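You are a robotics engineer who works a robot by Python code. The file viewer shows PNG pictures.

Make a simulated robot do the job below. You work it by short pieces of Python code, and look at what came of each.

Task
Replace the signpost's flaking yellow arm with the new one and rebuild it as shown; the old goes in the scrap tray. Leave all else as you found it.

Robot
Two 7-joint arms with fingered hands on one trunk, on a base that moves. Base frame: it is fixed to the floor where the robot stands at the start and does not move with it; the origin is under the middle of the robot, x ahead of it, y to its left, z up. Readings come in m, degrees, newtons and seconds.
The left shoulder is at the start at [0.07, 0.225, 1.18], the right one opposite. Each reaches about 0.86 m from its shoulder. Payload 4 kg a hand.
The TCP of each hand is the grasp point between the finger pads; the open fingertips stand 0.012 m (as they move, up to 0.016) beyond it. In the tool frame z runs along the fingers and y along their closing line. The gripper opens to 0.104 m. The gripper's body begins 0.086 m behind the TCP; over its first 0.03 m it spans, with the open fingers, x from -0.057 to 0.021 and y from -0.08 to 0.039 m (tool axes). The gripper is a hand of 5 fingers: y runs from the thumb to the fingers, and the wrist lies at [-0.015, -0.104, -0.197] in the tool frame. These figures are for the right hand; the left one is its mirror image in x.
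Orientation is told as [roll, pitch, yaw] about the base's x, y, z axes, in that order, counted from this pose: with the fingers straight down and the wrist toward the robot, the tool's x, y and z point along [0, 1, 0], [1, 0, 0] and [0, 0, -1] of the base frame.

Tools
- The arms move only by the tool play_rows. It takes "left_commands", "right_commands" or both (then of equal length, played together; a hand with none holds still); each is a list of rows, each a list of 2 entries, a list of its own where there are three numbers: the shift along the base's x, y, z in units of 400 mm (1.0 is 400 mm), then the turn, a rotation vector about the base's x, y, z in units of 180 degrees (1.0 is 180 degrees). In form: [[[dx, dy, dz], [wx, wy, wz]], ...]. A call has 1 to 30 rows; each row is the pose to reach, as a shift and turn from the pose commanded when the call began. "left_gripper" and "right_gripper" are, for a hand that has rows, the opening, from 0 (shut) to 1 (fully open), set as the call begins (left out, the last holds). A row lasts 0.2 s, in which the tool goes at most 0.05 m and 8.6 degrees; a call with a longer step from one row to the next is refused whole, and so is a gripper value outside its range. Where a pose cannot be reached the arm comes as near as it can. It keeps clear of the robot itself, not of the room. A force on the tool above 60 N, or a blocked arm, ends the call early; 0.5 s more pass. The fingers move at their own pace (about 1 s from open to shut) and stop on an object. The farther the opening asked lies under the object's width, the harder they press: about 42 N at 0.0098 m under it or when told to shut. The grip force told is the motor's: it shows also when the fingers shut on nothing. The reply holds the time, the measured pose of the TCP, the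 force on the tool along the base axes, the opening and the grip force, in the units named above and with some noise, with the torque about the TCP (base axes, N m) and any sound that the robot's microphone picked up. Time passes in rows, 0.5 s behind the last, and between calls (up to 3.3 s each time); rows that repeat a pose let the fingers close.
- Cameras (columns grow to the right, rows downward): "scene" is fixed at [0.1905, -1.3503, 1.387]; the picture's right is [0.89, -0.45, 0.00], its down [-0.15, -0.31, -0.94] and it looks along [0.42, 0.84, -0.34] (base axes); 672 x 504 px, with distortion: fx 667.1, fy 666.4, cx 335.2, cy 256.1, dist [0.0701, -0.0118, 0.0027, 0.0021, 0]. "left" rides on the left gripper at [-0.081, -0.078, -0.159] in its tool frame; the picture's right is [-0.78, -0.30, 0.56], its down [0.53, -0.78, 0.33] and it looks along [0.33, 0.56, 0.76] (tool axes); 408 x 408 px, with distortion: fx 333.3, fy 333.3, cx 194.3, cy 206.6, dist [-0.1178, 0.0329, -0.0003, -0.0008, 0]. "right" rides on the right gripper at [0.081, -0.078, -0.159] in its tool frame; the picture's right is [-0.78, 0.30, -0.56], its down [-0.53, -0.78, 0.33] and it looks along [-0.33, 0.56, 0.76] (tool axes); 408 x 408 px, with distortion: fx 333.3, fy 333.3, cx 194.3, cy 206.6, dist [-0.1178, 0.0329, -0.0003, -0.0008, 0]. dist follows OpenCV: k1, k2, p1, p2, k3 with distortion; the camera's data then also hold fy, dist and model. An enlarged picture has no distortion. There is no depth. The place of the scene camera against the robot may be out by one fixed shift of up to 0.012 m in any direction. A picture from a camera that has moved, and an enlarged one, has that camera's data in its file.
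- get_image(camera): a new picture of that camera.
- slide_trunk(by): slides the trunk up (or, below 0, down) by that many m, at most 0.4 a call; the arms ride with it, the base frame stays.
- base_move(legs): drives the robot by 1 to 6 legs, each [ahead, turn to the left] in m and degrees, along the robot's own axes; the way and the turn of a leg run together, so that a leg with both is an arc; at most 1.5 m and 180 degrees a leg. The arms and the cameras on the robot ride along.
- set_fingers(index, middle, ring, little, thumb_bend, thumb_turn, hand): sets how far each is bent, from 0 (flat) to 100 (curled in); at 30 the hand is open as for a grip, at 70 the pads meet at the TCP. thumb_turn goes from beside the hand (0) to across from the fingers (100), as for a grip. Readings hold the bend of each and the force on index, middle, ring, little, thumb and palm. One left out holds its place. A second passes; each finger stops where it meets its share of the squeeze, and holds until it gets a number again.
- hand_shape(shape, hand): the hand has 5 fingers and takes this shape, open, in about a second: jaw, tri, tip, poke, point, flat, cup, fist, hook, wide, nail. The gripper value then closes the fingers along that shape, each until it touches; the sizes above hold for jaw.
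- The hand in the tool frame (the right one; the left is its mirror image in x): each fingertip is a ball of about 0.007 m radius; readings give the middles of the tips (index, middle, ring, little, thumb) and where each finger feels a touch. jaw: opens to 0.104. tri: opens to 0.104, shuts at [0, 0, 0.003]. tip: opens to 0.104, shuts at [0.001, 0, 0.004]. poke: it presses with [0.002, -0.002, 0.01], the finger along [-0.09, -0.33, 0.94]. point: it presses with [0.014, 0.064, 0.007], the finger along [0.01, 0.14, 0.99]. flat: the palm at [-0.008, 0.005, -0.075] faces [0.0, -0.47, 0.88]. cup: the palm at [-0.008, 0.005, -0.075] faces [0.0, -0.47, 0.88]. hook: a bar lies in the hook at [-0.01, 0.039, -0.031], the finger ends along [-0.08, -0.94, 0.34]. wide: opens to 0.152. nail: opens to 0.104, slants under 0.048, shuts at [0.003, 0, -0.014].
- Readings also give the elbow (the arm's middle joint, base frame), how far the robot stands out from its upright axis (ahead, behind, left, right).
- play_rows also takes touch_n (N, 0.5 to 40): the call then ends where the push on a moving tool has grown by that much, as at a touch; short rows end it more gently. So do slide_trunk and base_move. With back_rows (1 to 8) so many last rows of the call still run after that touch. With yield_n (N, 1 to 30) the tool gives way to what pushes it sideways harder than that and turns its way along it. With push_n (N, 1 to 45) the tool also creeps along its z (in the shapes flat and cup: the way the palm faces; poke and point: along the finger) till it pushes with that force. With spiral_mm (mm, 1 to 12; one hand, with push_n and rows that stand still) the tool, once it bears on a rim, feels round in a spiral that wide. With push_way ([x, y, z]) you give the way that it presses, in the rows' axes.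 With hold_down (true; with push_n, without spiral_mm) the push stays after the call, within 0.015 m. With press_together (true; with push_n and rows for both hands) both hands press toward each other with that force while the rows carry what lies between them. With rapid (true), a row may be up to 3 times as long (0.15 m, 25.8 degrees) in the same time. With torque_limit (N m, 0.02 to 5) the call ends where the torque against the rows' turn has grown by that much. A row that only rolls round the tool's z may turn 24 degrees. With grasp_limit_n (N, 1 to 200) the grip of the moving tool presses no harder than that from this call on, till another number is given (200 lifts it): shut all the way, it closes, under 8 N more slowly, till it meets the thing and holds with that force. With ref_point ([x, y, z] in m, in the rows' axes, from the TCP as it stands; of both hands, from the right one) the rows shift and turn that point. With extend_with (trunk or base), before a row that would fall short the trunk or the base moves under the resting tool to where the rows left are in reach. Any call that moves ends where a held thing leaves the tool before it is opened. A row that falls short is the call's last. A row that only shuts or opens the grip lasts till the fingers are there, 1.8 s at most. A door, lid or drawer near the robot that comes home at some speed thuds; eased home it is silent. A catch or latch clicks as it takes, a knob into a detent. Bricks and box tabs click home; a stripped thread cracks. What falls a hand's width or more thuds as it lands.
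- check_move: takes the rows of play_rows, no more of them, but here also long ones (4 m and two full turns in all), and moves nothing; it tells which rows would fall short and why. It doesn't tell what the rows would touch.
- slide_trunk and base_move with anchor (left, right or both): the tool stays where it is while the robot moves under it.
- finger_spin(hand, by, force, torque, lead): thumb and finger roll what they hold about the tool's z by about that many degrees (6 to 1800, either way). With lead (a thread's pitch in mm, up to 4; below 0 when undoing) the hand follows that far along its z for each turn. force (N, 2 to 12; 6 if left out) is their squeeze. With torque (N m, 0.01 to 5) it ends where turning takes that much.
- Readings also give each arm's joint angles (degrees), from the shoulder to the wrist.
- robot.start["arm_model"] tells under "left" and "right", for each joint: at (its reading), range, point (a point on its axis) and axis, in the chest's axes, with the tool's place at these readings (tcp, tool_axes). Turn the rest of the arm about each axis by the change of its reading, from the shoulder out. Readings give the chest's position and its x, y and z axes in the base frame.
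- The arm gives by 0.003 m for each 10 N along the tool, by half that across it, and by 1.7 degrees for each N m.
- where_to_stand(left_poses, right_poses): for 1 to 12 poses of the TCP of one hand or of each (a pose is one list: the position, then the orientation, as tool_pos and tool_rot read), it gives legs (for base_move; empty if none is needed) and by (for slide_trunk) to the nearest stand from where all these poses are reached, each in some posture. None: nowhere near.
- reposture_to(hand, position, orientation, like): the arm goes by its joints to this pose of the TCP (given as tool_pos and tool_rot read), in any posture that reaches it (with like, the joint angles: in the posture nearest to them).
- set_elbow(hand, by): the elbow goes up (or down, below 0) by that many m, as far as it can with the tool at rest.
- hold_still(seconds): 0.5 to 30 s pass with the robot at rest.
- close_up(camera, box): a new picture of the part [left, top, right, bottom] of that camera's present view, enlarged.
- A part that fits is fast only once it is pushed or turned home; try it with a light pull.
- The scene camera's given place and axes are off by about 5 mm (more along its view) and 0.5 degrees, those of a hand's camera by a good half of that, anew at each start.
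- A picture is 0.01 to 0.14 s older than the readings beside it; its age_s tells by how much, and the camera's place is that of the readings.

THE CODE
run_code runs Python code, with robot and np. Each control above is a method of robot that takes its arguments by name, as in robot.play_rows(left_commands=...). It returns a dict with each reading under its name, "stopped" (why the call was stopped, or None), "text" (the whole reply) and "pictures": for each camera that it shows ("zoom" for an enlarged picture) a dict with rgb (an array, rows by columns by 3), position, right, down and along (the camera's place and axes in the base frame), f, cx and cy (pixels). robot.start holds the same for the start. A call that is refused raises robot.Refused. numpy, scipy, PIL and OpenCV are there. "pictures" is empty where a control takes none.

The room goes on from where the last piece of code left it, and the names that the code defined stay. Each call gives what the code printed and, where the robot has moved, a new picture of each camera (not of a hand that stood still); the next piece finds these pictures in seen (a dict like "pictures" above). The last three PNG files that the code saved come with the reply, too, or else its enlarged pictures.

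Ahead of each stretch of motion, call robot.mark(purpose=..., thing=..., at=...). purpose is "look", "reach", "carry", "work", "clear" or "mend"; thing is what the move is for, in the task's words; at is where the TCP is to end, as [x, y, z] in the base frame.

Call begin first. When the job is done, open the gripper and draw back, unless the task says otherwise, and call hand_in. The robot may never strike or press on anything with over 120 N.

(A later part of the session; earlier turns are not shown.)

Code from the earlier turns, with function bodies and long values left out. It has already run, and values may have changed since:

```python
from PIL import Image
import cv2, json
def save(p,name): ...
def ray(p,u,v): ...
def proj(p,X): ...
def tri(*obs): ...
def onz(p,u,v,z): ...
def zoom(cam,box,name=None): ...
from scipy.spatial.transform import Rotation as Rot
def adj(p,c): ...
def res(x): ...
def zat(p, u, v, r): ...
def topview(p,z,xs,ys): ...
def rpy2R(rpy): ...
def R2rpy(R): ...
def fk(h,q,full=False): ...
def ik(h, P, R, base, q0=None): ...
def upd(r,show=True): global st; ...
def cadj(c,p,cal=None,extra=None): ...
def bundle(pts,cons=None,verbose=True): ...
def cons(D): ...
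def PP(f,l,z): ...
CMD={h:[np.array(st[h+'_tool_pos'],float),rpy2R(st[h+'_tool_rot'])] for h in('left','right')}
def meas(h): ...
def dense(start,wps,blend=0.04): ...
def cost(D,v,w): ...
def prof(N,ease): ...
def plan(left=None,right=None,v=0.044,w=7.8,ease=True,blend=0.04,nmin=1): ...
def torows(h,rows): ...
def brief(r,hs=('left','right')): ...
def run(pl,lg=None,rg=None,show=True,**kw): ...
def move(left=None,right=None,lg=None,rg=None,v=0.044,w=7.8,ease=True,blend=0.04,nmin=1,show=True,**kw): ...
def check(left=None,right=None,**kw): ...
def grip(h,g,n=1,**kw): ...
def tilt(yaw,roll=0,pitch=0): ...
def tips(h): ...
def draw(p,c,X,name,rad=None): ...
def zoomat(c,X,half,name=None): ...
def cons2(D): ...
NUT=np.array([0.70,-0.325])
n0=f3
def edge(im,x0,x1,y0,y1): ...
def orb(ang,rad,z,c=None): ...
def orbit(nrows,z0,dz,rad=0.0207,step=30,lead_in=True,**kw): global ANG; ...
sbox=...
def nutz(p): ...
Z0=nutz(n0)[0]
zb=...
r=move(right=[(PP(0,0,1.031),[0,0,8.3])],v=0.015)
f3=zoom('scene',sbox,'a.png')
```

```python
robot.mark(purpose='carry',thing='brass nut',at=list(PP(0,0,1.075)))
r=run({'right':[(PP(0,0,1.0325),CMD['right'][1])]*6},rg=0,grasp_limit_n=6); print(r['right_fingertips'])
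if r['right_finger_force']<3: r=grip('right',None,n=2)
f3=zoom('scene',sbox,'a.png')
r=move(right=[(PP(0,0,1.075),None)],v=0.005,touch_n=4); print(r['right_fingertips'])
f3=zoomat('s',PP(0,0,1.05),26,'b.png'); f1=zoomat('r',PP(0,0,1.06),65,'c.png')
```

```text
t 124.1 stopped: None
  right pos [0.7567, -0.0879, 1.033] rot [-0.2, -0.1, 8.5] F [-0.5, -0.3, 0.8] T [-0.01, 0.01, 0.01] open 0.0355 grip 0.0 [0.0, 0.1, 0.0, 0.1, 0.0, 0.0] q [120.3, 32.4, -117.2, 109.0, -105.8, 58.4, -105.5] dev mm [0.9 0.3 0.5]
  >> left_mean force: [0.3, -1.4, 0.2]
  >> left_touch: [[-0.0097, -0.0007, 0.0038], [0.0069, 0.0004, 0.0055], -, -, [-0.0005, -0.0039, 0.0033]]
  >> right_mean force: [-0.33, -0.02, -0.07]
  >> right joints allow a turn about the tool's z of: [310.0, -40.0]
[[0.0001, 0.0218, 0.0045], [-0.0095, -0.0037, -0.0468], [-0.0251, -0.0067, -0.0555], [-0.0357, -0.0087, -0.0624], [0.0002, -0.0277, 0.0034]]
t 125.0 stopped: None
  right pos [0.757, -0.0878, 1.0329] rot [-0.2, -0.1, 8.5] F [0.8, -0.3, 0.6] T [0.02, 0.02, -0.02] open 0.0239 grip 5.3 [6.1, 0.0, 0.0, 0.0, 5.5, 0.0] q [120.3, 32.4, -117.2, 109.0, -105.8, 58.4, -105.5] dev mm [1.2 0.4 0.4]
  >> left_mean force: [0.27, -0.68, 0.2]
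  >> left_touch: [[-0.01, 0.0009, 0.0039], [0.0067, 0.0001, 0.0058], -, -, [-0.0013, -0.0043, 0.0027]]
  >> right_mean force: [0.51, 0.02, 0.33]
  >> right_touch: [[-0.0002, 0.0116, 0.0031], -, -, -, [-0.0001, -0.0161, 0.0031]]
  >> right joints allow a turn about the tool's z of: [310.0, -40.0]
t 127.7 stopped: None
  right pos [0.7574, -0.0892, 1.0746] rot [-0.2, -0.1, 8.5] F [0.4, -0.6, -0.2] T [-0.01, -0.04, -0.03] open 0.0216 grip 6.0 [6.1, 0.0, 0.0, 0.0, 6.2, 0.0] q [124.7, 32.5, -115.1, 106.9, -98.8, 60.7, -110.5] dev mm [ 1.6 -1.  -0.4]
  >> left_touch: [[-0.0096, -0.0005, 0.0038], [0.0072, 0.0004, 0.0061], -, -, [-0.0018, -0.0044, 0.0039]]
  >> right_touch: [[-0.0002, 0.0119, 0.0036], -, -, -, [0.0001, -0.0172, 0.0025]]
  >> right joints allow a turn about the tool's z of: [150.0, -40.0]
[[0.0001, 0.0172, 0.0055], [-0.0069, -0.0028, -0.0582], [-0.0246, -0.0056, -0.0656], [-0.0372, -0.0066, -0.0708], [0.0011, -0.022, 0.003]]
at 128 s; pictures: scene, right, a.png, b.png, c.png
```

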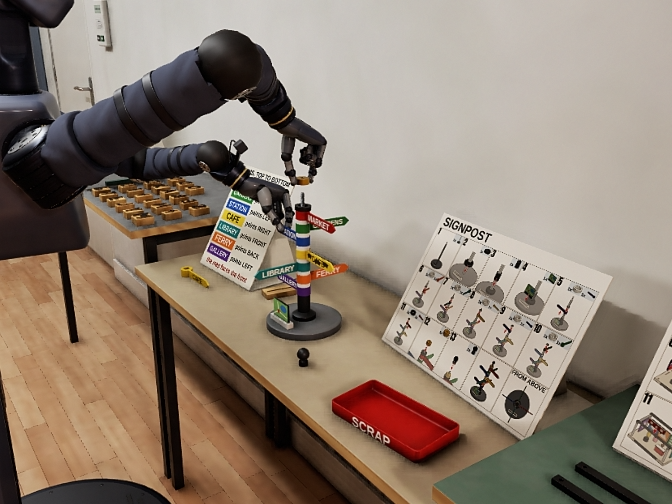

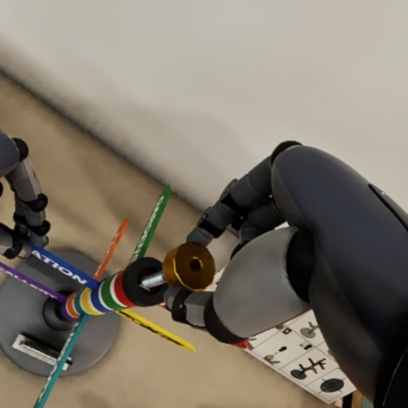

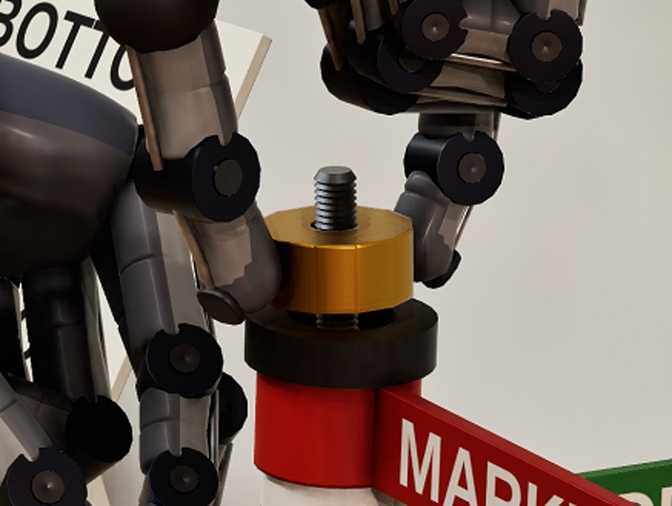

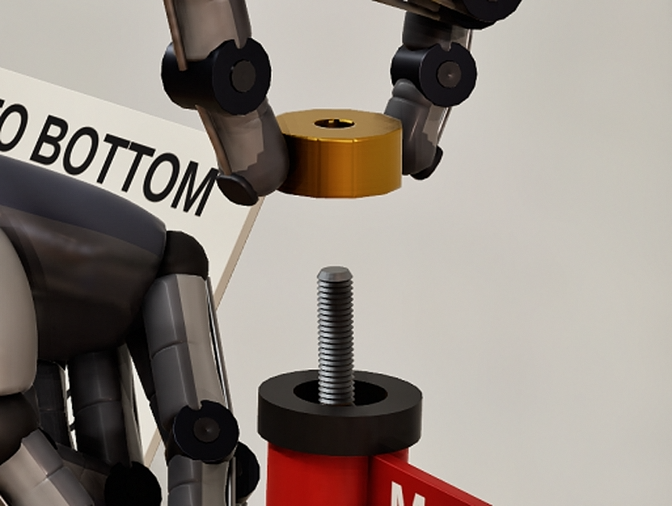

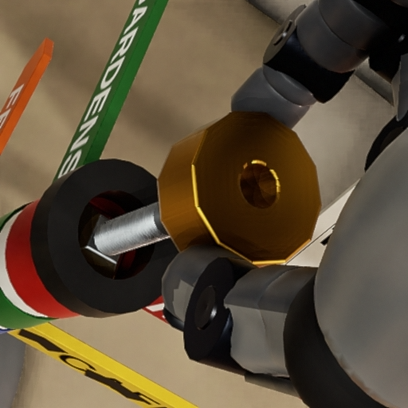

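```python
nutHand=f1; nutScene=f3
robot.mark(purpose='carry',thing='brass nut, to the table',at=[0.70,-0.325,0.753])
wp=[([0.705,-0.29,1.075],None),(np.r_[NUT,0.96],None),(np.r_[NUT,0.765],None)]
check(right=wp,blend=0.08)
r=move(right=wp,blend=0.08)
r=move(right=[(np.r_[NUT,0.747],None)],v=0.003,ease=False,touch_n=2.0)
f3=zoomat('s',np.r_[NUT,0.755],26,'b.png'); f1=zoomat('r',np.r_[NUT,0.75],65,'c.png')
```

```text
rows 14 every row is in reach
right fingertips at the last pose, as now bent (base frame): [[0.717, -0.323, 0.76], [0.698, -0.334, 0.823], [0.699, -0.351, 0.83], [0.699, -0.363, 0.836], [0.678, -0.329, 0.762]]
t 131.0 stopped: None
  right pos [0.7006, -0.3267, 0.7641] rot [-0.2, -0.1, 8.6] F [0.6, 0.2, -0.5] T [0.01, -0.02, -0.04] open 0.0213 grip 5.8 [6.0, 0.1, 0.0, 0.1, 5.9, 0.0] q [81.4, 67.5, -119.2, 107.3, -149.3, 32.5, -110.9] dev mm [ 0.6 -1.7 -0.9]
  >> left_touch: [[-0.0079, -0.0006, 0.0043], [0.0071, -0.0007, 0.0064], -, -, [-0.0016, -0.0039, 0.0032]]
  >> right_touch: [[0.0005, 0.0132, 0.0038], -, -, -, [-0.0002, -0.0165, 0.0038]]
  >> right joints allow a turn about the tool's z of: [330.0, -20.0]
t 132.7 stopped: stopped in row 6 (right hand): the force on the tool changed by as much as was asked; the commanded pose now lies on the row's line, as far along as the tool got
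  right pos [0.7002, -0.3256, 0.7535] rot [-0.2, -0.1, 8.5] F [0.1, 0.0, -0.5] T [0.01, -0.01, -0.04] open 0.0217 grip 6.1 [6.5, 0.0, 0.0, 0.1, 6.0, 0.0] q [79.1, 66.7, -118.4, 105.9, -151.5, 31.7, -109.2] dev mm [0. 0. 0.]
  >> left_touch: [[-0.0085, 0.0003, 0.0039], [0.0073, -0.0002, 0.0063], -, -, [-0.0029, -0.0045, 0.0027]]
  >> right_touch: [[-0.0003, 0.0129, 0.0045], -, -, -, [0.0001, -0.0172, 0.0024]]
  >> right joints allow a turn about the tool's z of: [330.0, -20.0]
  >> stopped in row 6 (right hand): the force on the tool changed by as much as was asked; the commanded pose now lies on the row's line, as far along as the tool got
at 133 s; pictures: scene, right, b.png, c.png
```

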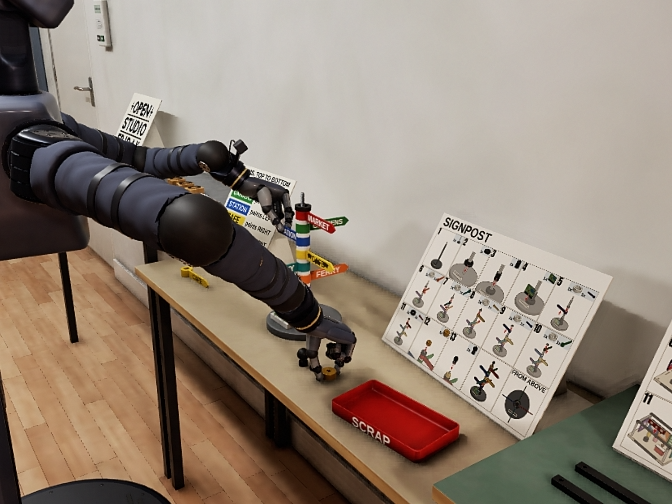

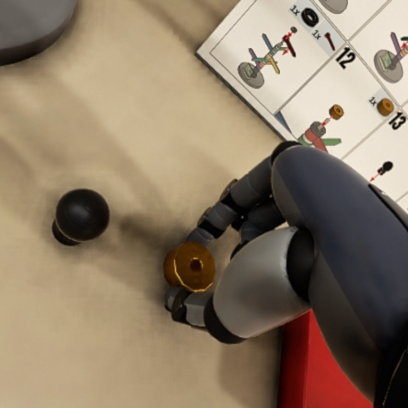

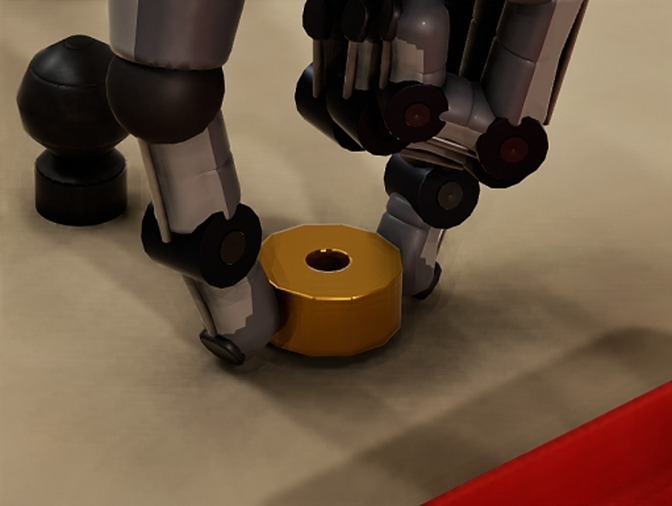

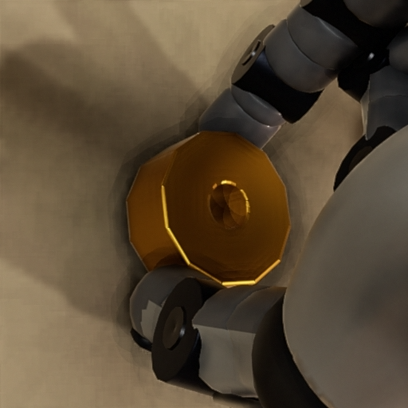

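```python
CMD['right'][0]=np.array([0.7003,-0.3256,0.7535])
robot.mark(purpose='clear',thing='brass nut',at=[0.70,-0.325,0.81])
pl=plan(right=[(np.r_[NUT,0.81],None)],v=0.025); pl['right']=[tuple(CMD['right'])]*2+pl['right']
r=run(pl,rg=0.42,show=False)
nS=zoomat('s',np.r_[NUT,0.75],26); nR=zoomat('r',np.r_[NUT,0.75],45)
robot.mark(purpose='reach',thing='red MARKET arm',at=list(PP(0,-.045,1.0015)))
r=upd(robot.hand_shape(shape='tri',hand='right'),False)
r=move(right=[([0.705,-0.30,0.98],None),(PP(-.02,-.12,1.06),None),(PP(0,-.045,1.06),[0,0,8.3]),(PP(0,-.045,1.03),None)],rg=0.26,blend=0.05)
print(r['right_fingertips'])
rA=zoom('right',[70,175,290,395],'a.png'); rB=zoomat('r',PP(0,0,1.025),50,'b.png'); sA=zoomat('s',PP(0,-.04,1.01),38,'c.png')
```

```text
t 139.1 stopped: None
  right pos [0.7633, -0.1332, 1.03] rot [0.0, 0.2, 8.6] F [-0.3, 0.4, -0.7] T [0.06, -0.02, 0.05] open 0.0273 grip 0.0 [0.1, 0.0, 0.1, 0.0, 0.0, 0.1] q [111.3, 42.1, -106.4, 109.6, -109.1, 64.6, -114.5] dev mm [ 1.  -0.5  0. ]
  >> left_touch: [[-0.0086, 0.0009, 0.0048], [0.0078, 0.0018, 0.005], -, -, [-0.0006, -0.0036, 0.0027]]
  >> right joints allow a turn about the tool's z of: [320.0, -30.0]
[[0.009, 0.0211, 0.003], [-0.0094, 0.0198, 0.0043], [-0.0253, -0.0057, -0.0545], [-0.0358, -0.0081, -0.0618], [0.0, -0.0221, 0.0035]]
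at 139 s; pictures: scene, right, a.png, b.png, c.png
```

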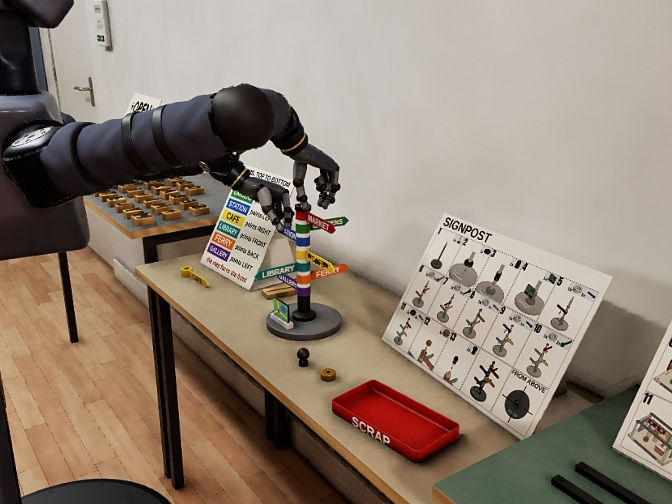

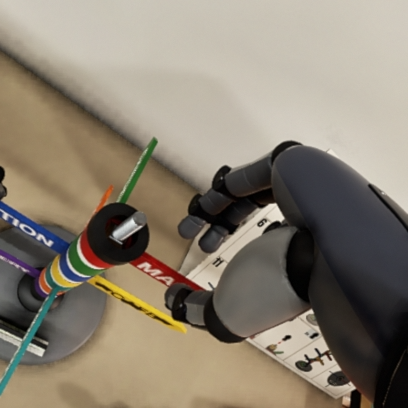

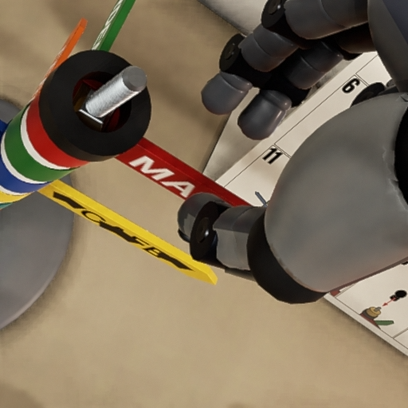

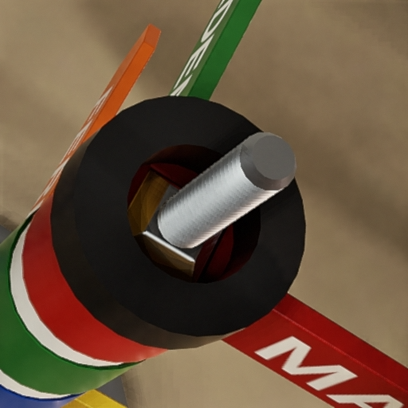

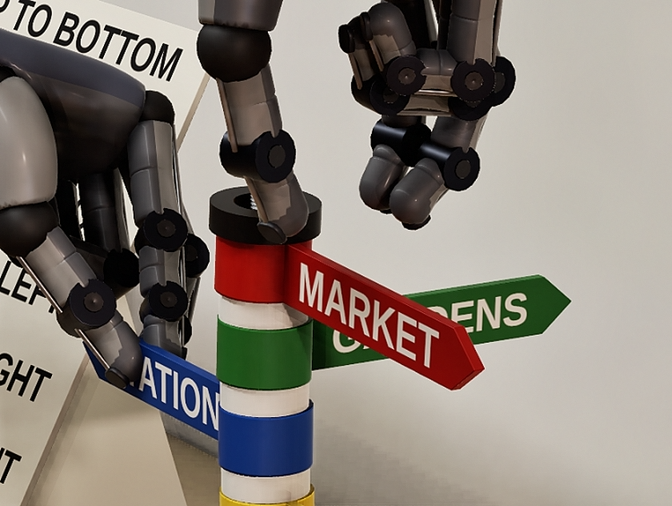

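```python
print('stud',onz(cadj('r',rB),271,158,1.0455))
print('red tip',onz(cadj('s',sA),484,370,0.997))
def overlay(p,c,segs,name,col=(0,255,255)):
    im=p['rgb'].copy(); q=cadj(c,p)
    for sg in segs:
        uv=proj(q,np.array(sg)); cv2.polylines(im,[(uv*16).astype(np.int32)],False,col,1,cv2.LINE_AA,4)
    Image.fromarray(im).save(name)
def circ(c,r,n=40,R=np.eye(3)): return [np.array(c)+R@np.array([r*np.cos(t),r*np.sin(t),0]) for t in np.linspace(0,2*np.pi,n)]
def armsegs(c,yaw,R=None):
    # c: middle of the hub's underside; yaw: direction of the blade
    Rz=Rot.from_euler('z',yaw,degrees=True).as_matrix() if R is None else R
    f=lambda x,y,z:np.array(c)+Rz@np.array([x,y,z]); out=[circ(f(0,0,0),.015,R=Rz),circ(f(0,0,.02),.015,R=Rz)]
    for y in(-.002,.002): out.append([f(.015,y,.02),f(.11,y,.02),f(.122,y,.01),f(.11,y,0),f(.015,y,0)])
    return out
segs=armsegs(PP(0,0,.987),8.3-90)+[circ(PP(0,0,1.0455),.003)]
overlay(rA,'r',segs,'a.png'); overlay(sA,'s',segs+armsegs(PP(0,0,.958),8.3),'b.png'); overlay(rB,'r',segs,'c.png')
```

```text
stud [ 0.7556 -0.0884  1.0455]
red tip [ 0.766  -0.2223  0.997 ]
at 139 s; pictures: a.png, b.png, c.png
```

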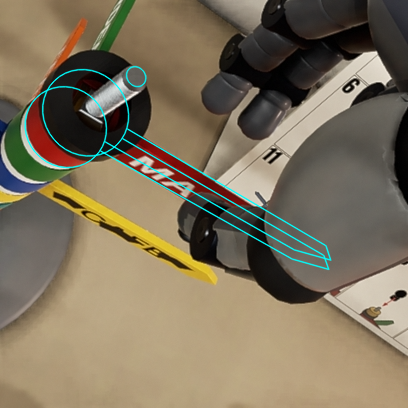

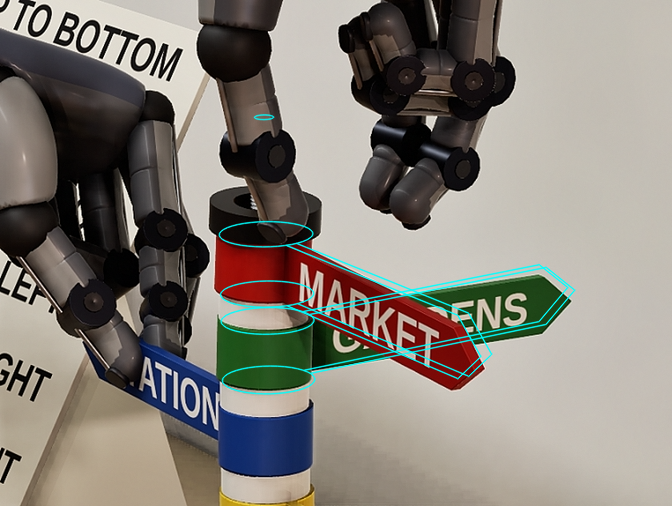

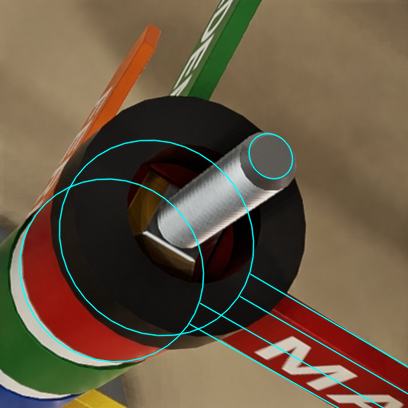

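```python
r=move(right=[(PP(-.0008,-.045,1.0005),None)],v=0.015,show=False)
r=grip('right',0,grasp_limit_n=10); print(r['right_fingertips'])
rG=zoomat('r',PP(0,-.015,1.01),80,'a.png')
robot.mark(purpose='carry',thing='red MARKET arm with the black collar',at=list(PP(0,-.045,1.072)))
r=move(right=[(PP(-.0008,-.045,1.072),None)],v=0.005,touch_n=4); print(r['right_fingertips'])
rB=zoomat('r',PP(0,-.015,1.07),80,'b.png'); sA=zoomat('s',PP(0,-.04,1.05),38,'c.png')
```

```text
t 142.5 stopped: None
  right pos [0.7615, -0.1331, 1.0002] rot [0.0, 0.2, 8.6] F [-0.3, 0.4, -0.3] T [0.03, 0.02, 0.05] open 0.0021 grip 10.1 [3.5, 5.1, 0.0, 0.0, 8.9, 0.0] q [108.2, 42.3, -107.8, 110.5, -113.5, 62.8, -112.0] dev mm [-0.  -0.3 -0.3]
  >> left_mean force: [0.28, -0.68, 0.02]
  >> left_touch: [[-0.0081, -0.0003, 0.0038], [0.0083, -0.0007, 0.0045], -, -, [-0.0011, -0.0033, 0.0029]]
  >> right_mean force: [-0.1, -0.06, -0.06]
  >> right_touch: [[0.0088, -0.0004, 0.0034], [-0.0087, -0.0006, 0.0032], -, -, [0.0, -0.0048, 0.0035]]
  >> right joints allow a turn about the tool's z of: [310.0, -30.0]
[[0.0094, 0.005, 0.0033], [-0.0093, 0.0045, 0.003], [-0.0242, -0.0071, -0.0609], [-0.0346, -0.0084, -0.0669], [0.0007, -0.0096, 0.0025]]
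t 146.2 stopped: None
  right pos [0.762, -0.1315, 1.0727] rot [0.0, 0.2, 8.5] F [-0.1, 0.2, -0.7] T [0.0, 0.03, 0.01] open 0.0003 grip 10.2 [4.1, 4.9, 0.1, 0.0, 9.0, 0.0] q [114.3, 42.1, -102.9, 107.9, -103.8, 68.4, -118.2] dev mm [0.5 1.3 0.7]
  >> left_touch: [[-0.0091, -0.0005, 0.0042], [0.0082, 0.0005, 0.006], -, -, [-0.0013, -0.0041, 0.0034]]
  >> right_touch: [[0.0088, 0.0011, 0.0038], [-0.0091, -0.0018, 0.0033], -, -, [-0.0008, -0.0033, 0.0032]]
  >> right joints allow a turn about the tool's z of: [160.0, -30.0]
[[0.0082, 0.0053, 0.0041], [-0.01, 0.0041, 0.0039], [-0.0249, -0.0041, -0.0654], [-0.0365, -0.0047, -0.071], [0.0004, -0.0082, 0.0025]]
at 146 s; pictures: scene, right, a.png, b.png, c.png
```

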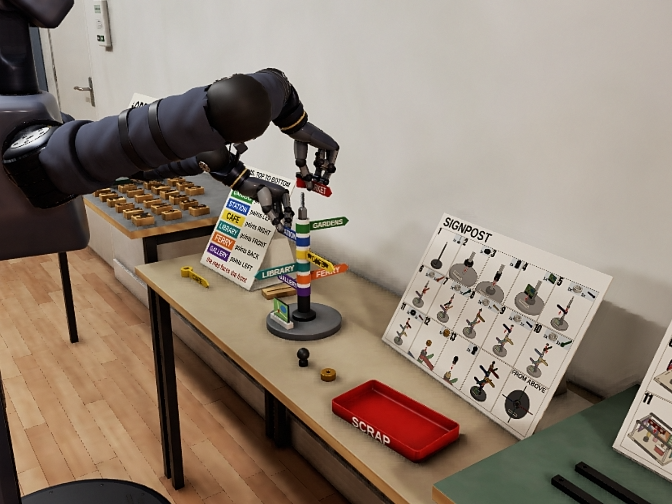

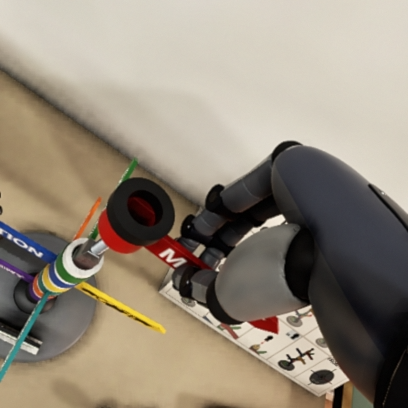

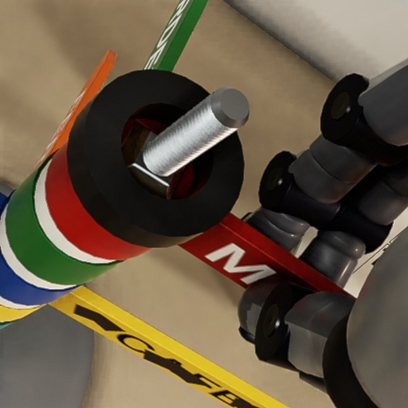

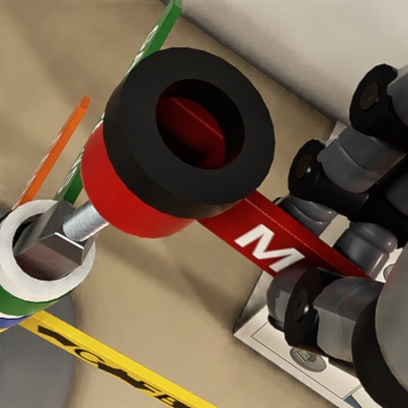

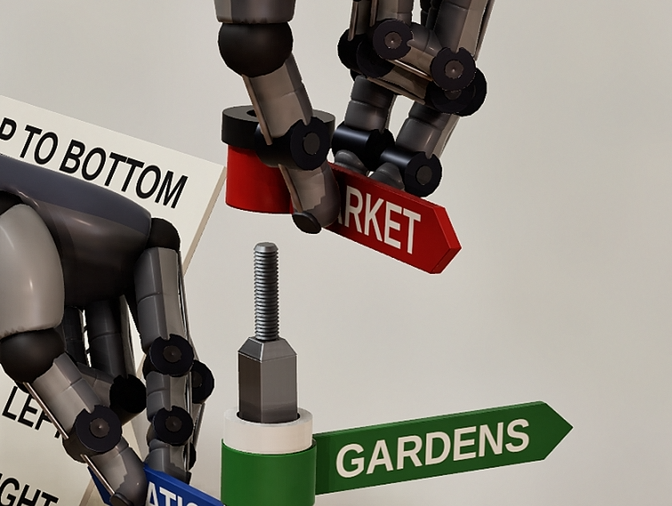

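```python
pT,RT=meas('right')
c=tri((cadj('r',rB),200,122),(cadj('s',sA),277,114)); print('collar top',c, 'in tool',RT.T@(c[0]-pT))
print('before',onz(cadj('r',rG),166,147,1.016))
b1=onz(cadj('r',rB),252,197,c[0][2]-0.0095); b2=onz(cadj('r',rB),365,270,c[0][2]-0.0105); print(b1,b2,'yaw',np.degrees(np.arctan2(*(b2-b1)[[1,0]]))+90)
sP=zoomat('s',PP(0,0,1.02),20,'a.png')
S=cadj('s',sA); print('chamfer top',zat(S,266,339,0),'chamfer bottom',zat(S,268,361,0.0085))
RED=np.array([0.795,-0.30])
check(right=[([0.80,-0.29,1.072],None),(np.r_[RED,0.96],None),(np.r_[RED,0.765],None)],blend=0.06)
```

```text
collar top (array([ 0.7609, -0.0878,  1.0875]), [0.0009, 0.0009]) in tool [ 0.0433  0.0053 -0.0148]
before [ 0.7583 -0.0882  1.016 ]
[ 0.7615 -0.1089  1.078 ] [ 0.7664 -0.1423  1.077 ] yaw 8.229042096854627
chamfer top 1.0137 chamfer bottom 1.0086
rows 13 every row is in reach
right fingertips at the last pose, as now bent (base frame): [[0.8, -0.291, 0.761], [0.8, -0.309, 0.761], [0.794, -0.325, 0.831], [0.795, -0.337, 0.836], [0.786, -0.301, 0.762]]
at 146 s; pictures: scene, a.png
```

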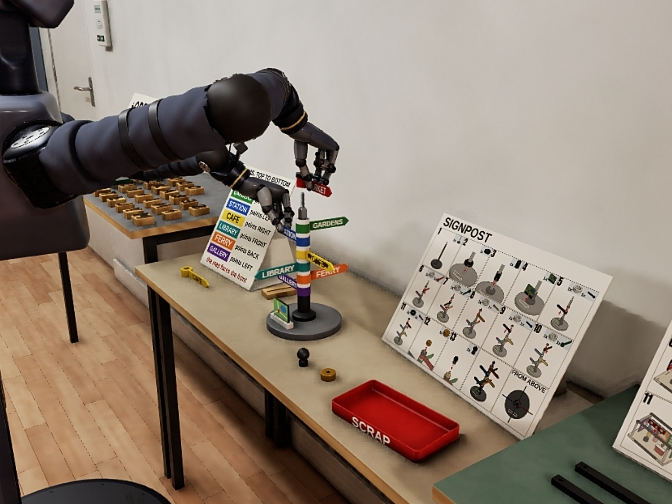

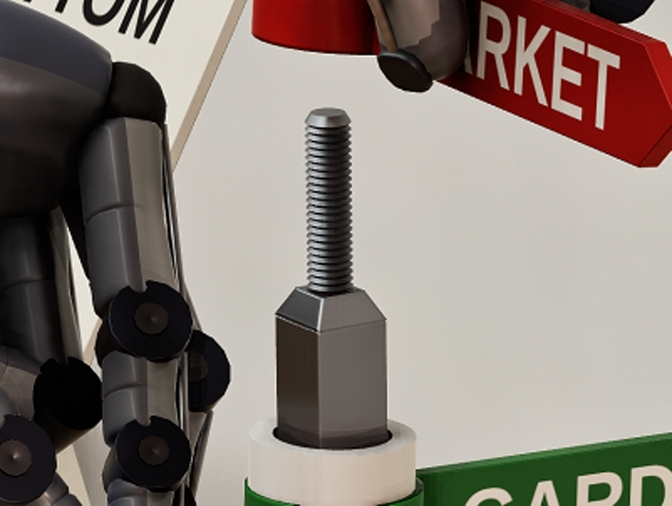

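```python
CMD['left']=[np.array([0.7464,-0.0007,0.9438]),rpy2R([-35.2,0.1,8.2])]
RG=[0,0,8.3-90]
wl=[(PP(0,.117,.987),None),(PP(.04,.09,1.06),[-15,0,-35]),(PP(.045,0,1.06),RG),(PP(.045,0,1.003),None)]
wr=[([0.80,-0.29,1.072],None),(np.r_[RED,0.96],None),(np.r_[RED,0.768],None)]
check(left=wl,right=wr,blend=0.05)
robot.mark(purpose='carry',thing='red MARKET arm to the table (left hand reaches for the green arm)',at=[0.795,-0.30,0.755])
pl=plan(left=wl,right=wr,blend=0.05)
for h in pl: pl[h]=[tuple(CMD[h])]+pl[h]
r=run(pl,lg=0.26)
sR=zoomat('s',np.r_[RED+[0,-.01],0.765],50,'a.png')
r=move(right=[(np.r_[RED,0.749],None)],v=0.003,ease=False,touch_n=1.5)
sR=zoomat('s',np.r_[RED+[0,-.01],0.76],45,'b.png'); rR=zoomat('r',np.r_[RED+[0,.03],0.76],80,'c.png')
```

```text
rows 17 every row is in reach
left fingertips at the last pose, as now bent (base frame): [[0.791, -0.088, 0.999], [0.809, -0.083, 0.999], [0.825, -0.075, 1.069], [0.835, -0.072, 1.074], [0.798, -0.075, 1.0]]
right fingertips at the last pose, as now bent (base frame): [[0.8, -0.291, 0.764], [0.8, -0.309, 0.764], [0.794, -0.325, 0.834], [0.795, -0.337, 0.839], [0.786, -0.301, 0.765]]
t 151.8 stopped: None
  left pos [0.7994, -0.0827, 1.0041] rot [0.1, 0.0, -81.6] F [-0.6, 0.3, 0.0] T [0.01, -0.05, -0.02] open 0.027 grip 0.0 [0.0, 0.0, 0.1, 0.1, 0.0, 0.1] q [81.5, 7.0, -67.9, 62.3, 90.8, -72.0, -30.9] dev mm [-0.9 -1.   1.1]
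  right pos [0.7944, -0.2993, 0.7676] rot [0.0, 0.1, 8.5] F [-0.8, -0.3, -0.9] T [-0.02, 0.03, 0.02] open 0.0008 grip 10.5 [3.9, 5.2, 0.0, 0.0, 9.1, 0.1] q [80.2, 53.2, -113.7, 88.9, -132.5, 30.7, -122.7] dev mm [-0.6  0.7 -0.4]
  >> right_touch: [[0.0089, 0.0004, 0.0035], [-0.0084, -0.0012, 0.0026], -, -, [-0.0016, -0.0039, 0.0025]]
  >> left joints allow a turn about the tool's z of: [40.0, -140.0]
  >> right joints allow a turn about the tool's z of: [150.0, -10.0]
t 153.8 stopped: stopped in row 7 (right hand): the force on the tool changed by as much as was asked; the commanded pose now lies on the row's line, as far along as the tool got
  right pos [0.7955, -0.3006, 0.7532] rot [0.0, 0.2, 8.6] F [0.7, 0.0, 0.0] T [0.0, 0.0, -0.01] open 0.0015 grip 10.0 [3.9, 5.2, 0.0, 0.0, 8.8, 0.0] q [78.1, 52.4, -113.3, 87.1, -134.2, 29.4, -121.7] dev mm [0. 0. 0.]
  >> right_touch: [[0.0077, 0.0003, 0.0028], [-0.0096, -0.0012, 0.0037], -, -, [-0.0013, -0.0039, 0.0024]]
  >> right joints allow a turn about the tool's z of: [150.0, -10.0]
  >> stopped in row 7 (right hand): the force on the tool changed by as much as was asked; the commanded pose now lies on the row's line, as far along as the tool got
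at 154 s; pictures: scene, right, left, a.png, b.png, c.png
```

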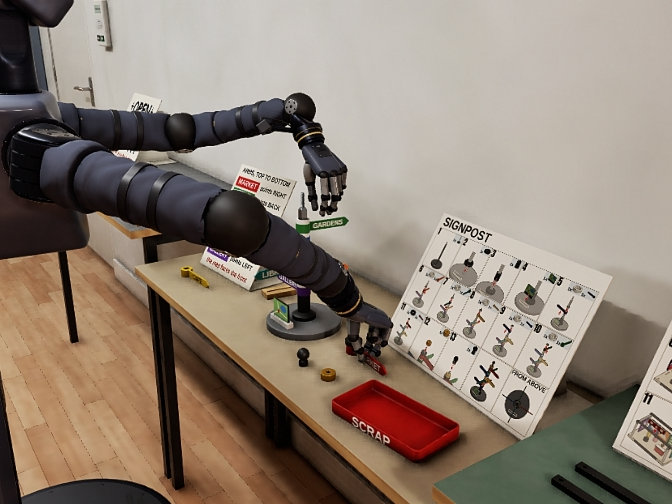

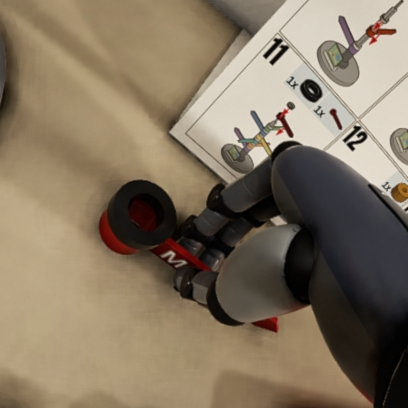

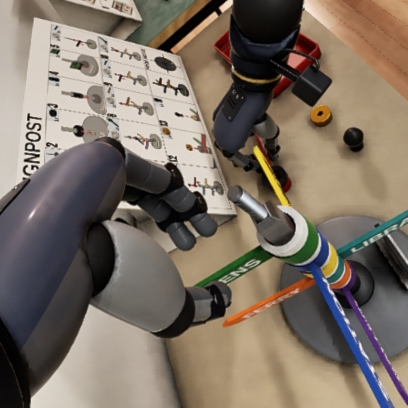

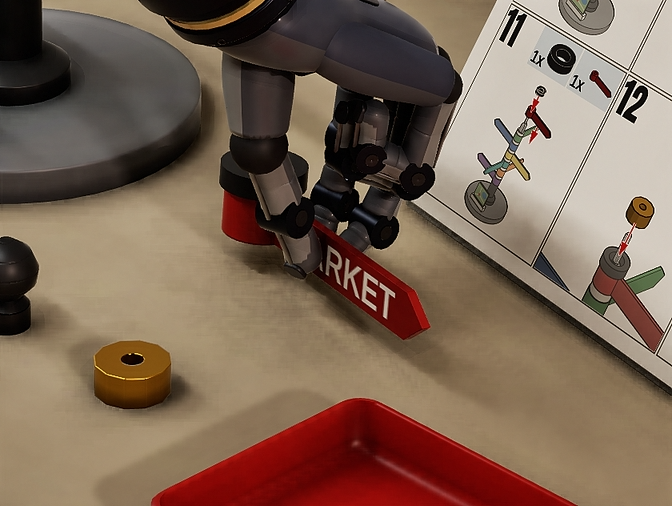

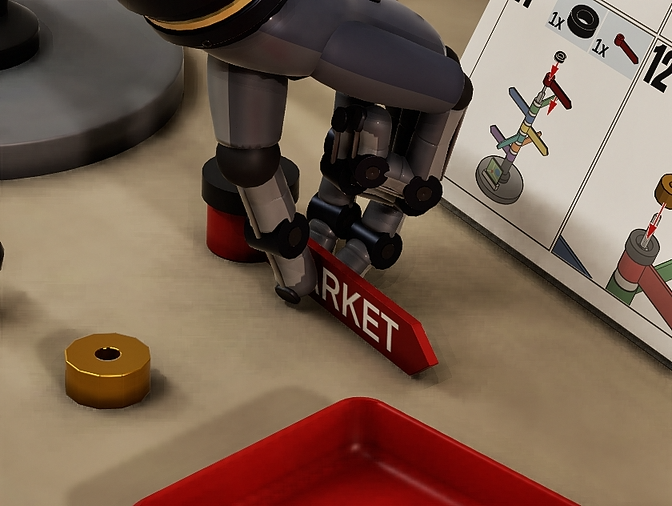

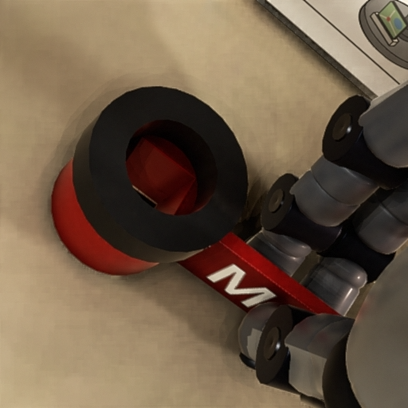

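```python
redTCP=np.array([0.7951,-0.3001,0.7535]); CMD['right'][0]=redTCP.copy()
lG=zoom('left',[170,170,330,330]); overlay(lG,'l',armsegs(PP(0,0,.958),8.3)+[circ(PP(0,0,1.0455),.003)],'a.png')
lS=zoomat('l',PP(0,0,1.02),45,'b.png')
sG=zoomat('s',PP(0.03,0,1.0),36); overlay(sG,'s',armsegs(PP(0,0,.958),8.3)+[circ(PP(0,0,1.0455),.003)]+[circ(x,.001) for x in tips('left')[[0,1,4]]],'c.png')
```

```text
at 154 s; pictures: a.png, b.png, c.png
```

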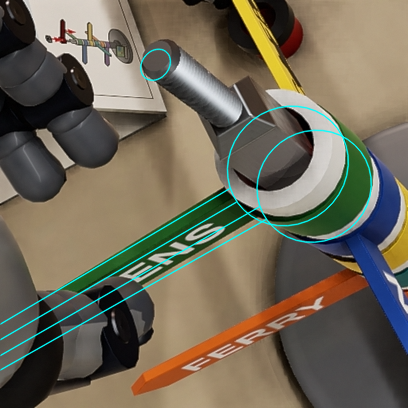

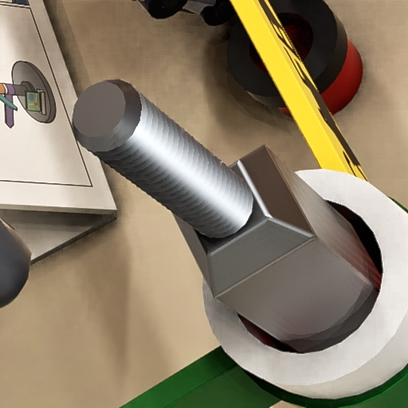

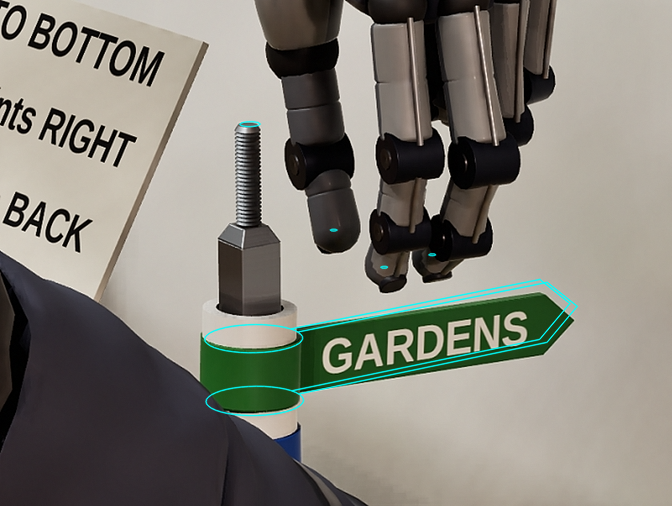

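```python
robot.mark(purpose='reach',thing='green GARDENS arm (right hand lets go of the red arm)',at=list(PP(.045,0,.972)))
pl=plan(left=[(PP(.0445,0.0005,.9718),None)],right=[(np.r_[redTCP[:2],0.815],None)],v=0.02)
for h in pl: pl[h]=[tuple(CMD[h])]+pl[h]
r=run(pl,rg=0.26,show=False)
redS=zoomat('s',np.r_[RED+[0,-.01],0.755],45); redR=zoomat('r',np.r_[RED+[0,.0],0.755],95,'a.png')
r=grip('left',0,grasp_limit_n=10); print(r['left_fingertips'])
robot.mark(purpose='carry',thing='green GARDENS arm with its spacer',at=list(PP(.045,0,1.072)))
r=move(left=[(PP(.0445,0.0005,1.072),None)],v=0.005,touch_n=4); print(r['left_fingertips'])
lB=zoomat('l',PP(.015,0,1.07),80,'b.png'); sA=zoomat('s',PP(0.04,0,1.05),40,'c.png')
```

```text
t 157.8 stopped: None
  left pos [0.8001, -0.0833, 0.973] rot [0.0, 0.0, -81.6] F [0.0, 0.4, -0.3] T [0.0, -0.01, -0.03] open 0.0001 grip 10.1 [1.3, 3.1, 0.0, 0.0, 4.8, 0.1] q [78.4, 7.3, -68.6, 62.7, 89.2, -69.8, -31.9] dev mm [ 0.3 -2.   1.2]
  >> left_mean force: [0.16, -0.32, 0.25]
  >> left_touch: [[-0.0087, 0.0014, 0.0037], [0.0094, 0.0016, 0.004], -, -, [-0.0002, -0.0025, 0.0031]]
  >> right_mean force: [-0.04, 0.31, -0.01]
  >> left joints allow a turn about the tool's z of: [40.0, -140.0]
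[[-0.0086, 0.0064, 0.0039], [0.0087, 0.006, 0.0041], [0.0248, -0.0063, -0.0557], [0.0364, -0.0081, -0.0625], [-0.0003, -0.0066, 0.003]]
t 162.8 stopped: None
  left pos [0.7987, -0.0812, 1.0719] rot [0.1, 0.0, -81.6] F [1.1, -0.1, -0.4] T [0.03, 0.01, -0.01] open 0.0001 grip 9.7 [4.0, 5.6, 0.1, 0.0, 9.5, 0.1] q [87.8, 5.6, -64.9, 59.8, 93.1, -77.7, -29.3] dev mm [-1.1  0.1 -0.1]
  >> left_touch: [[-0.0078, 0.0019, 0.0045], [0.0094, 0.0004, 0.002], -, -, [0.0005, -0.0023, 0.0033]]
  >> left joints allow a turn about the tool's z of: [30.0, -140.0]
[[-0.0081, 0.0071, 0.0042], [0.0099, 0.005, 0.0035], [0.0251, -0.0039, -0.0649], [0.0366, -0.0059, -0.0699], [0.0013, -0.0066, 0.0036]]
at 163 s; pictures: scene, right, left, a.png, b.png, c.png
```

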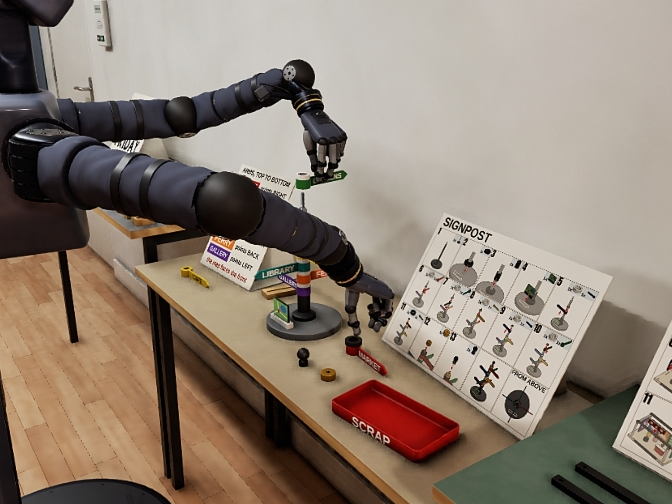

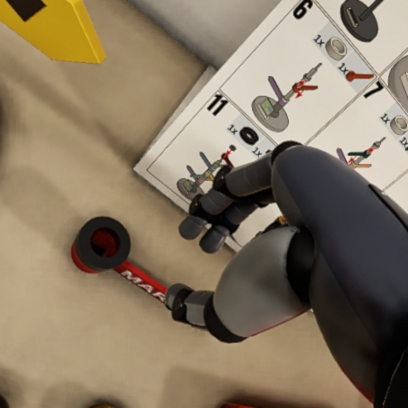

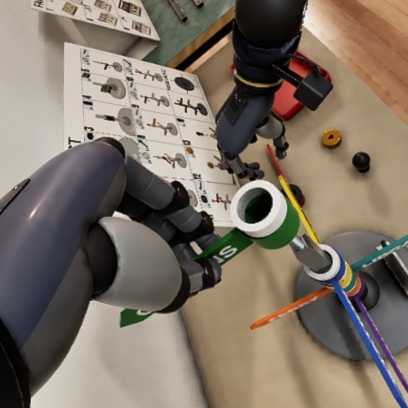

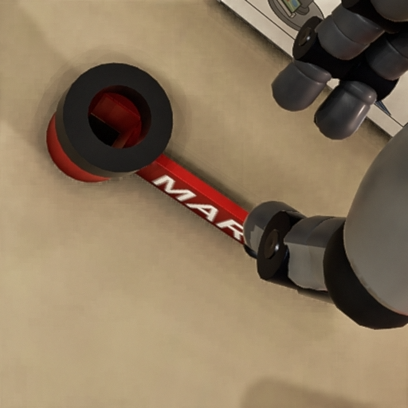

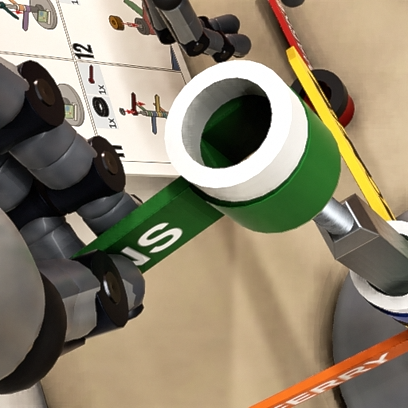

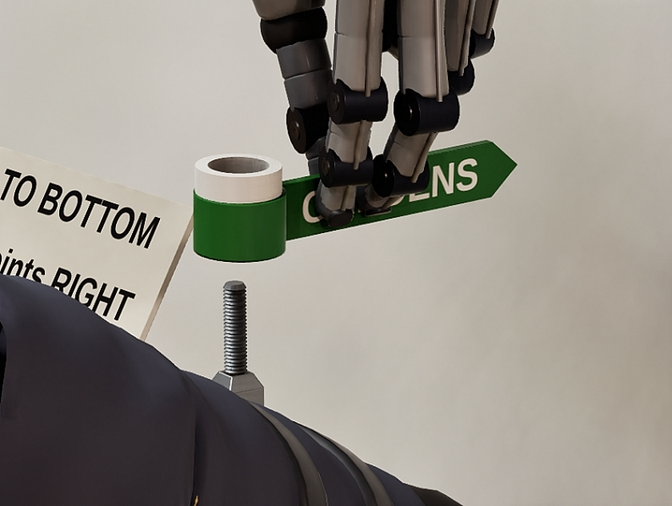

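```python
GRN=np.array([0.645,0.06]); BLU=np.array([0.587,0.055])
wl=[([0.68,0.045,1.072],[0,0,-15]),(np.r_[GRN,0.97],[0,0,8.3]),(np.r_[GRN,0.768],None)]
check(left=wl,blend=0.06)
robot.mark(purpose='carry',thing='green GARDENS arm to the table',at=[0.645,0.06,0.755])
r=move(left=wl,blend=0.06)
r=move(left=[(np.r_[GRN,0.749],None)],v=0.003,ease=False,touch_n=1.5)
lB=zoomat('l',np.r_[GRN+[0,-.02],0.76],90,'b.png'); sA=zoomat('s',np.r_[GRN,0.76],40,'c.png')
```

```text
rows 19 every row is in reach
left fingertips at the last pose, as now bent (base frame): [[0.653, 0.052, 0.765], [0.648, 0.069, 0.765], [0.637, 0.083, 0.834], [0.633, 0.094, 0.839], [0.637, 0.059, 0.766]]
t 167.1 stopped: None
  left pos [0.6435, 0.0584, 0.7679] rot [0.0, 0.1, 8.3] F [-0.6, -0.3, -0.6] T [0.04, 0.0, -0.01] open 0.0001 grip 10.3 [3.4, 5.6, 0.2, 0.0, 9.2, 0.1] q [63.1, 27.8, -101.7, 114.8, 21.5, -87.9, 105.0] dev mm [-1.5 -1.6 -0.1]
  >> left_touch: [[-0.0078, 0.0024, 0.0039], [0.0087, 0.0007, 0.0036], -, -, [0.0004, -0.0017, 0.0042]]
  >> left joints allow a turn about the tool's z of: [80.0, -80.0]
t 169.0 stopped: stopped in row 7 (left hand): the force on the tool changed by as much as was asked; the commanded pose now lies on the row's line, as far along as the tool got
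  left pos [0.644, 0.0592, 0.757] rot [0.0, 0.1, 8.4] F [-0.9, 1.4, -0.3] T [0.02, -0.04, 0.04] open 0.0001 grip 10.0 [3.9, 6.2, 0.0, 0.0, 10.0, 0.0] q [61.7, 27.5, -102.1, 113.1, 20.1, -86.7, 105.1] dev mm [0. 0. 0.]
  >> left_touch: [[-0.0074, 0.0013, 0.0037], [0.0088, 0.0004, 0.0029], -, -, [0.0024, -0.0023, 0.0036]]
  >> left joints allow a turn about the tool's z of: [80.0, -80.0]
  >> stopped in row 7 (left hand): the force on the tool changed by as much as was asked; the commanded pose now lies on the row's line, as far along as the tool got
at 169 s; pictures: scene, left, b.png, c.png
```

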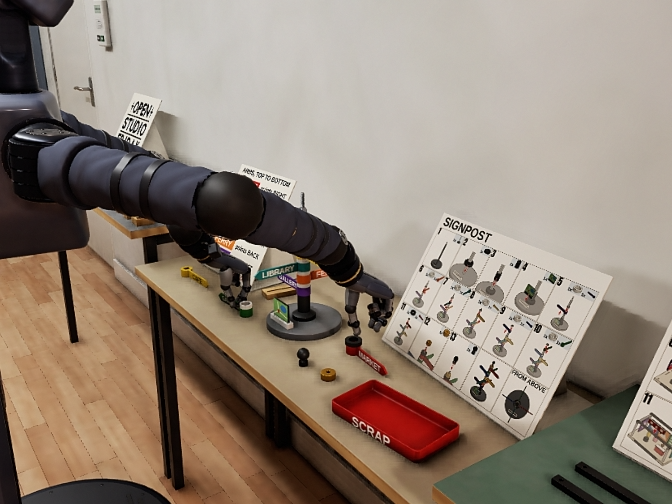

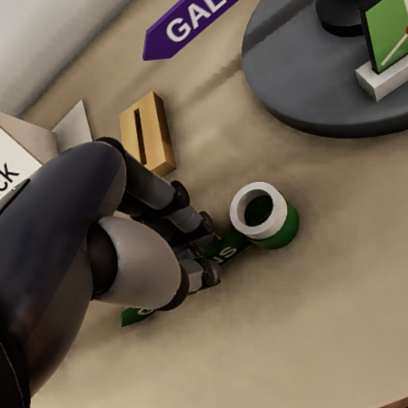

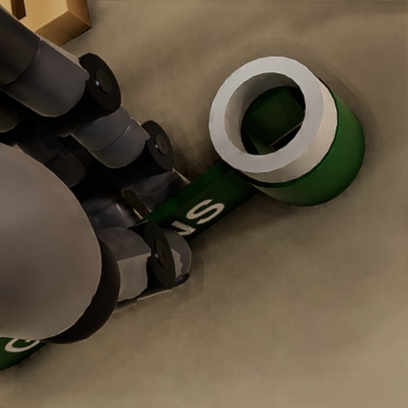

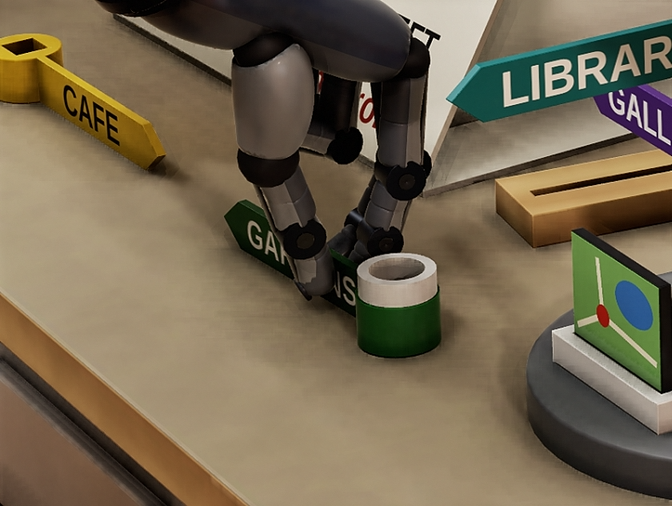

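```python
grnTCP=np.array([0.6442,0.0592,0.7563]); CMD['left'][0]=grnTCP.copy()
robot.mark(purpose='reach',thing='blue STATION arm',at=list(PP(0,.045,.943)))
pl=plan(left=[(np.r_[grnTCP[:2],0.93],None),(PP(-.03,.065,1.005),None),(PP(0,.045,1.0),None),(PP(0,.045,.972),None)],blend=0.04)
pl['left']=[tuple(CMD['left'])]*2+pl['left']
r=run(pl,lg=0.26)
lG=zoom('left',[160,150,330,320]); overlay(lG,'l',armsegs(PP(0,0,.929),98.3)+[circ(PP(0,0,1.0455),.003)],'a.png')
grnS=zoomat('s',np.r_[GRN,0.75],40,'c.png')
```

```text
t 173.1 stopped: None
  left pos [0.7494, -0.0433, 0.97] rot [0.0, 0.2, 8.3] F [-0.9, 0.4, 0.2] T [-0.01, -0.01, -0.01] open 0.0285 grip 0.1 [0.1, 0.1, 0.0, 0.0, 0.1, 0.0] q [82.9, 9.7, -83.3, 94.9, 46.4, -96.5, 88.5] dev mm [ 0.1  0.4 -2. ]
  >> left joints allow a turn about the tool's z of: [170.0, -90.0]
at 173 s; pictures: scene, left, a.png, c.png
```

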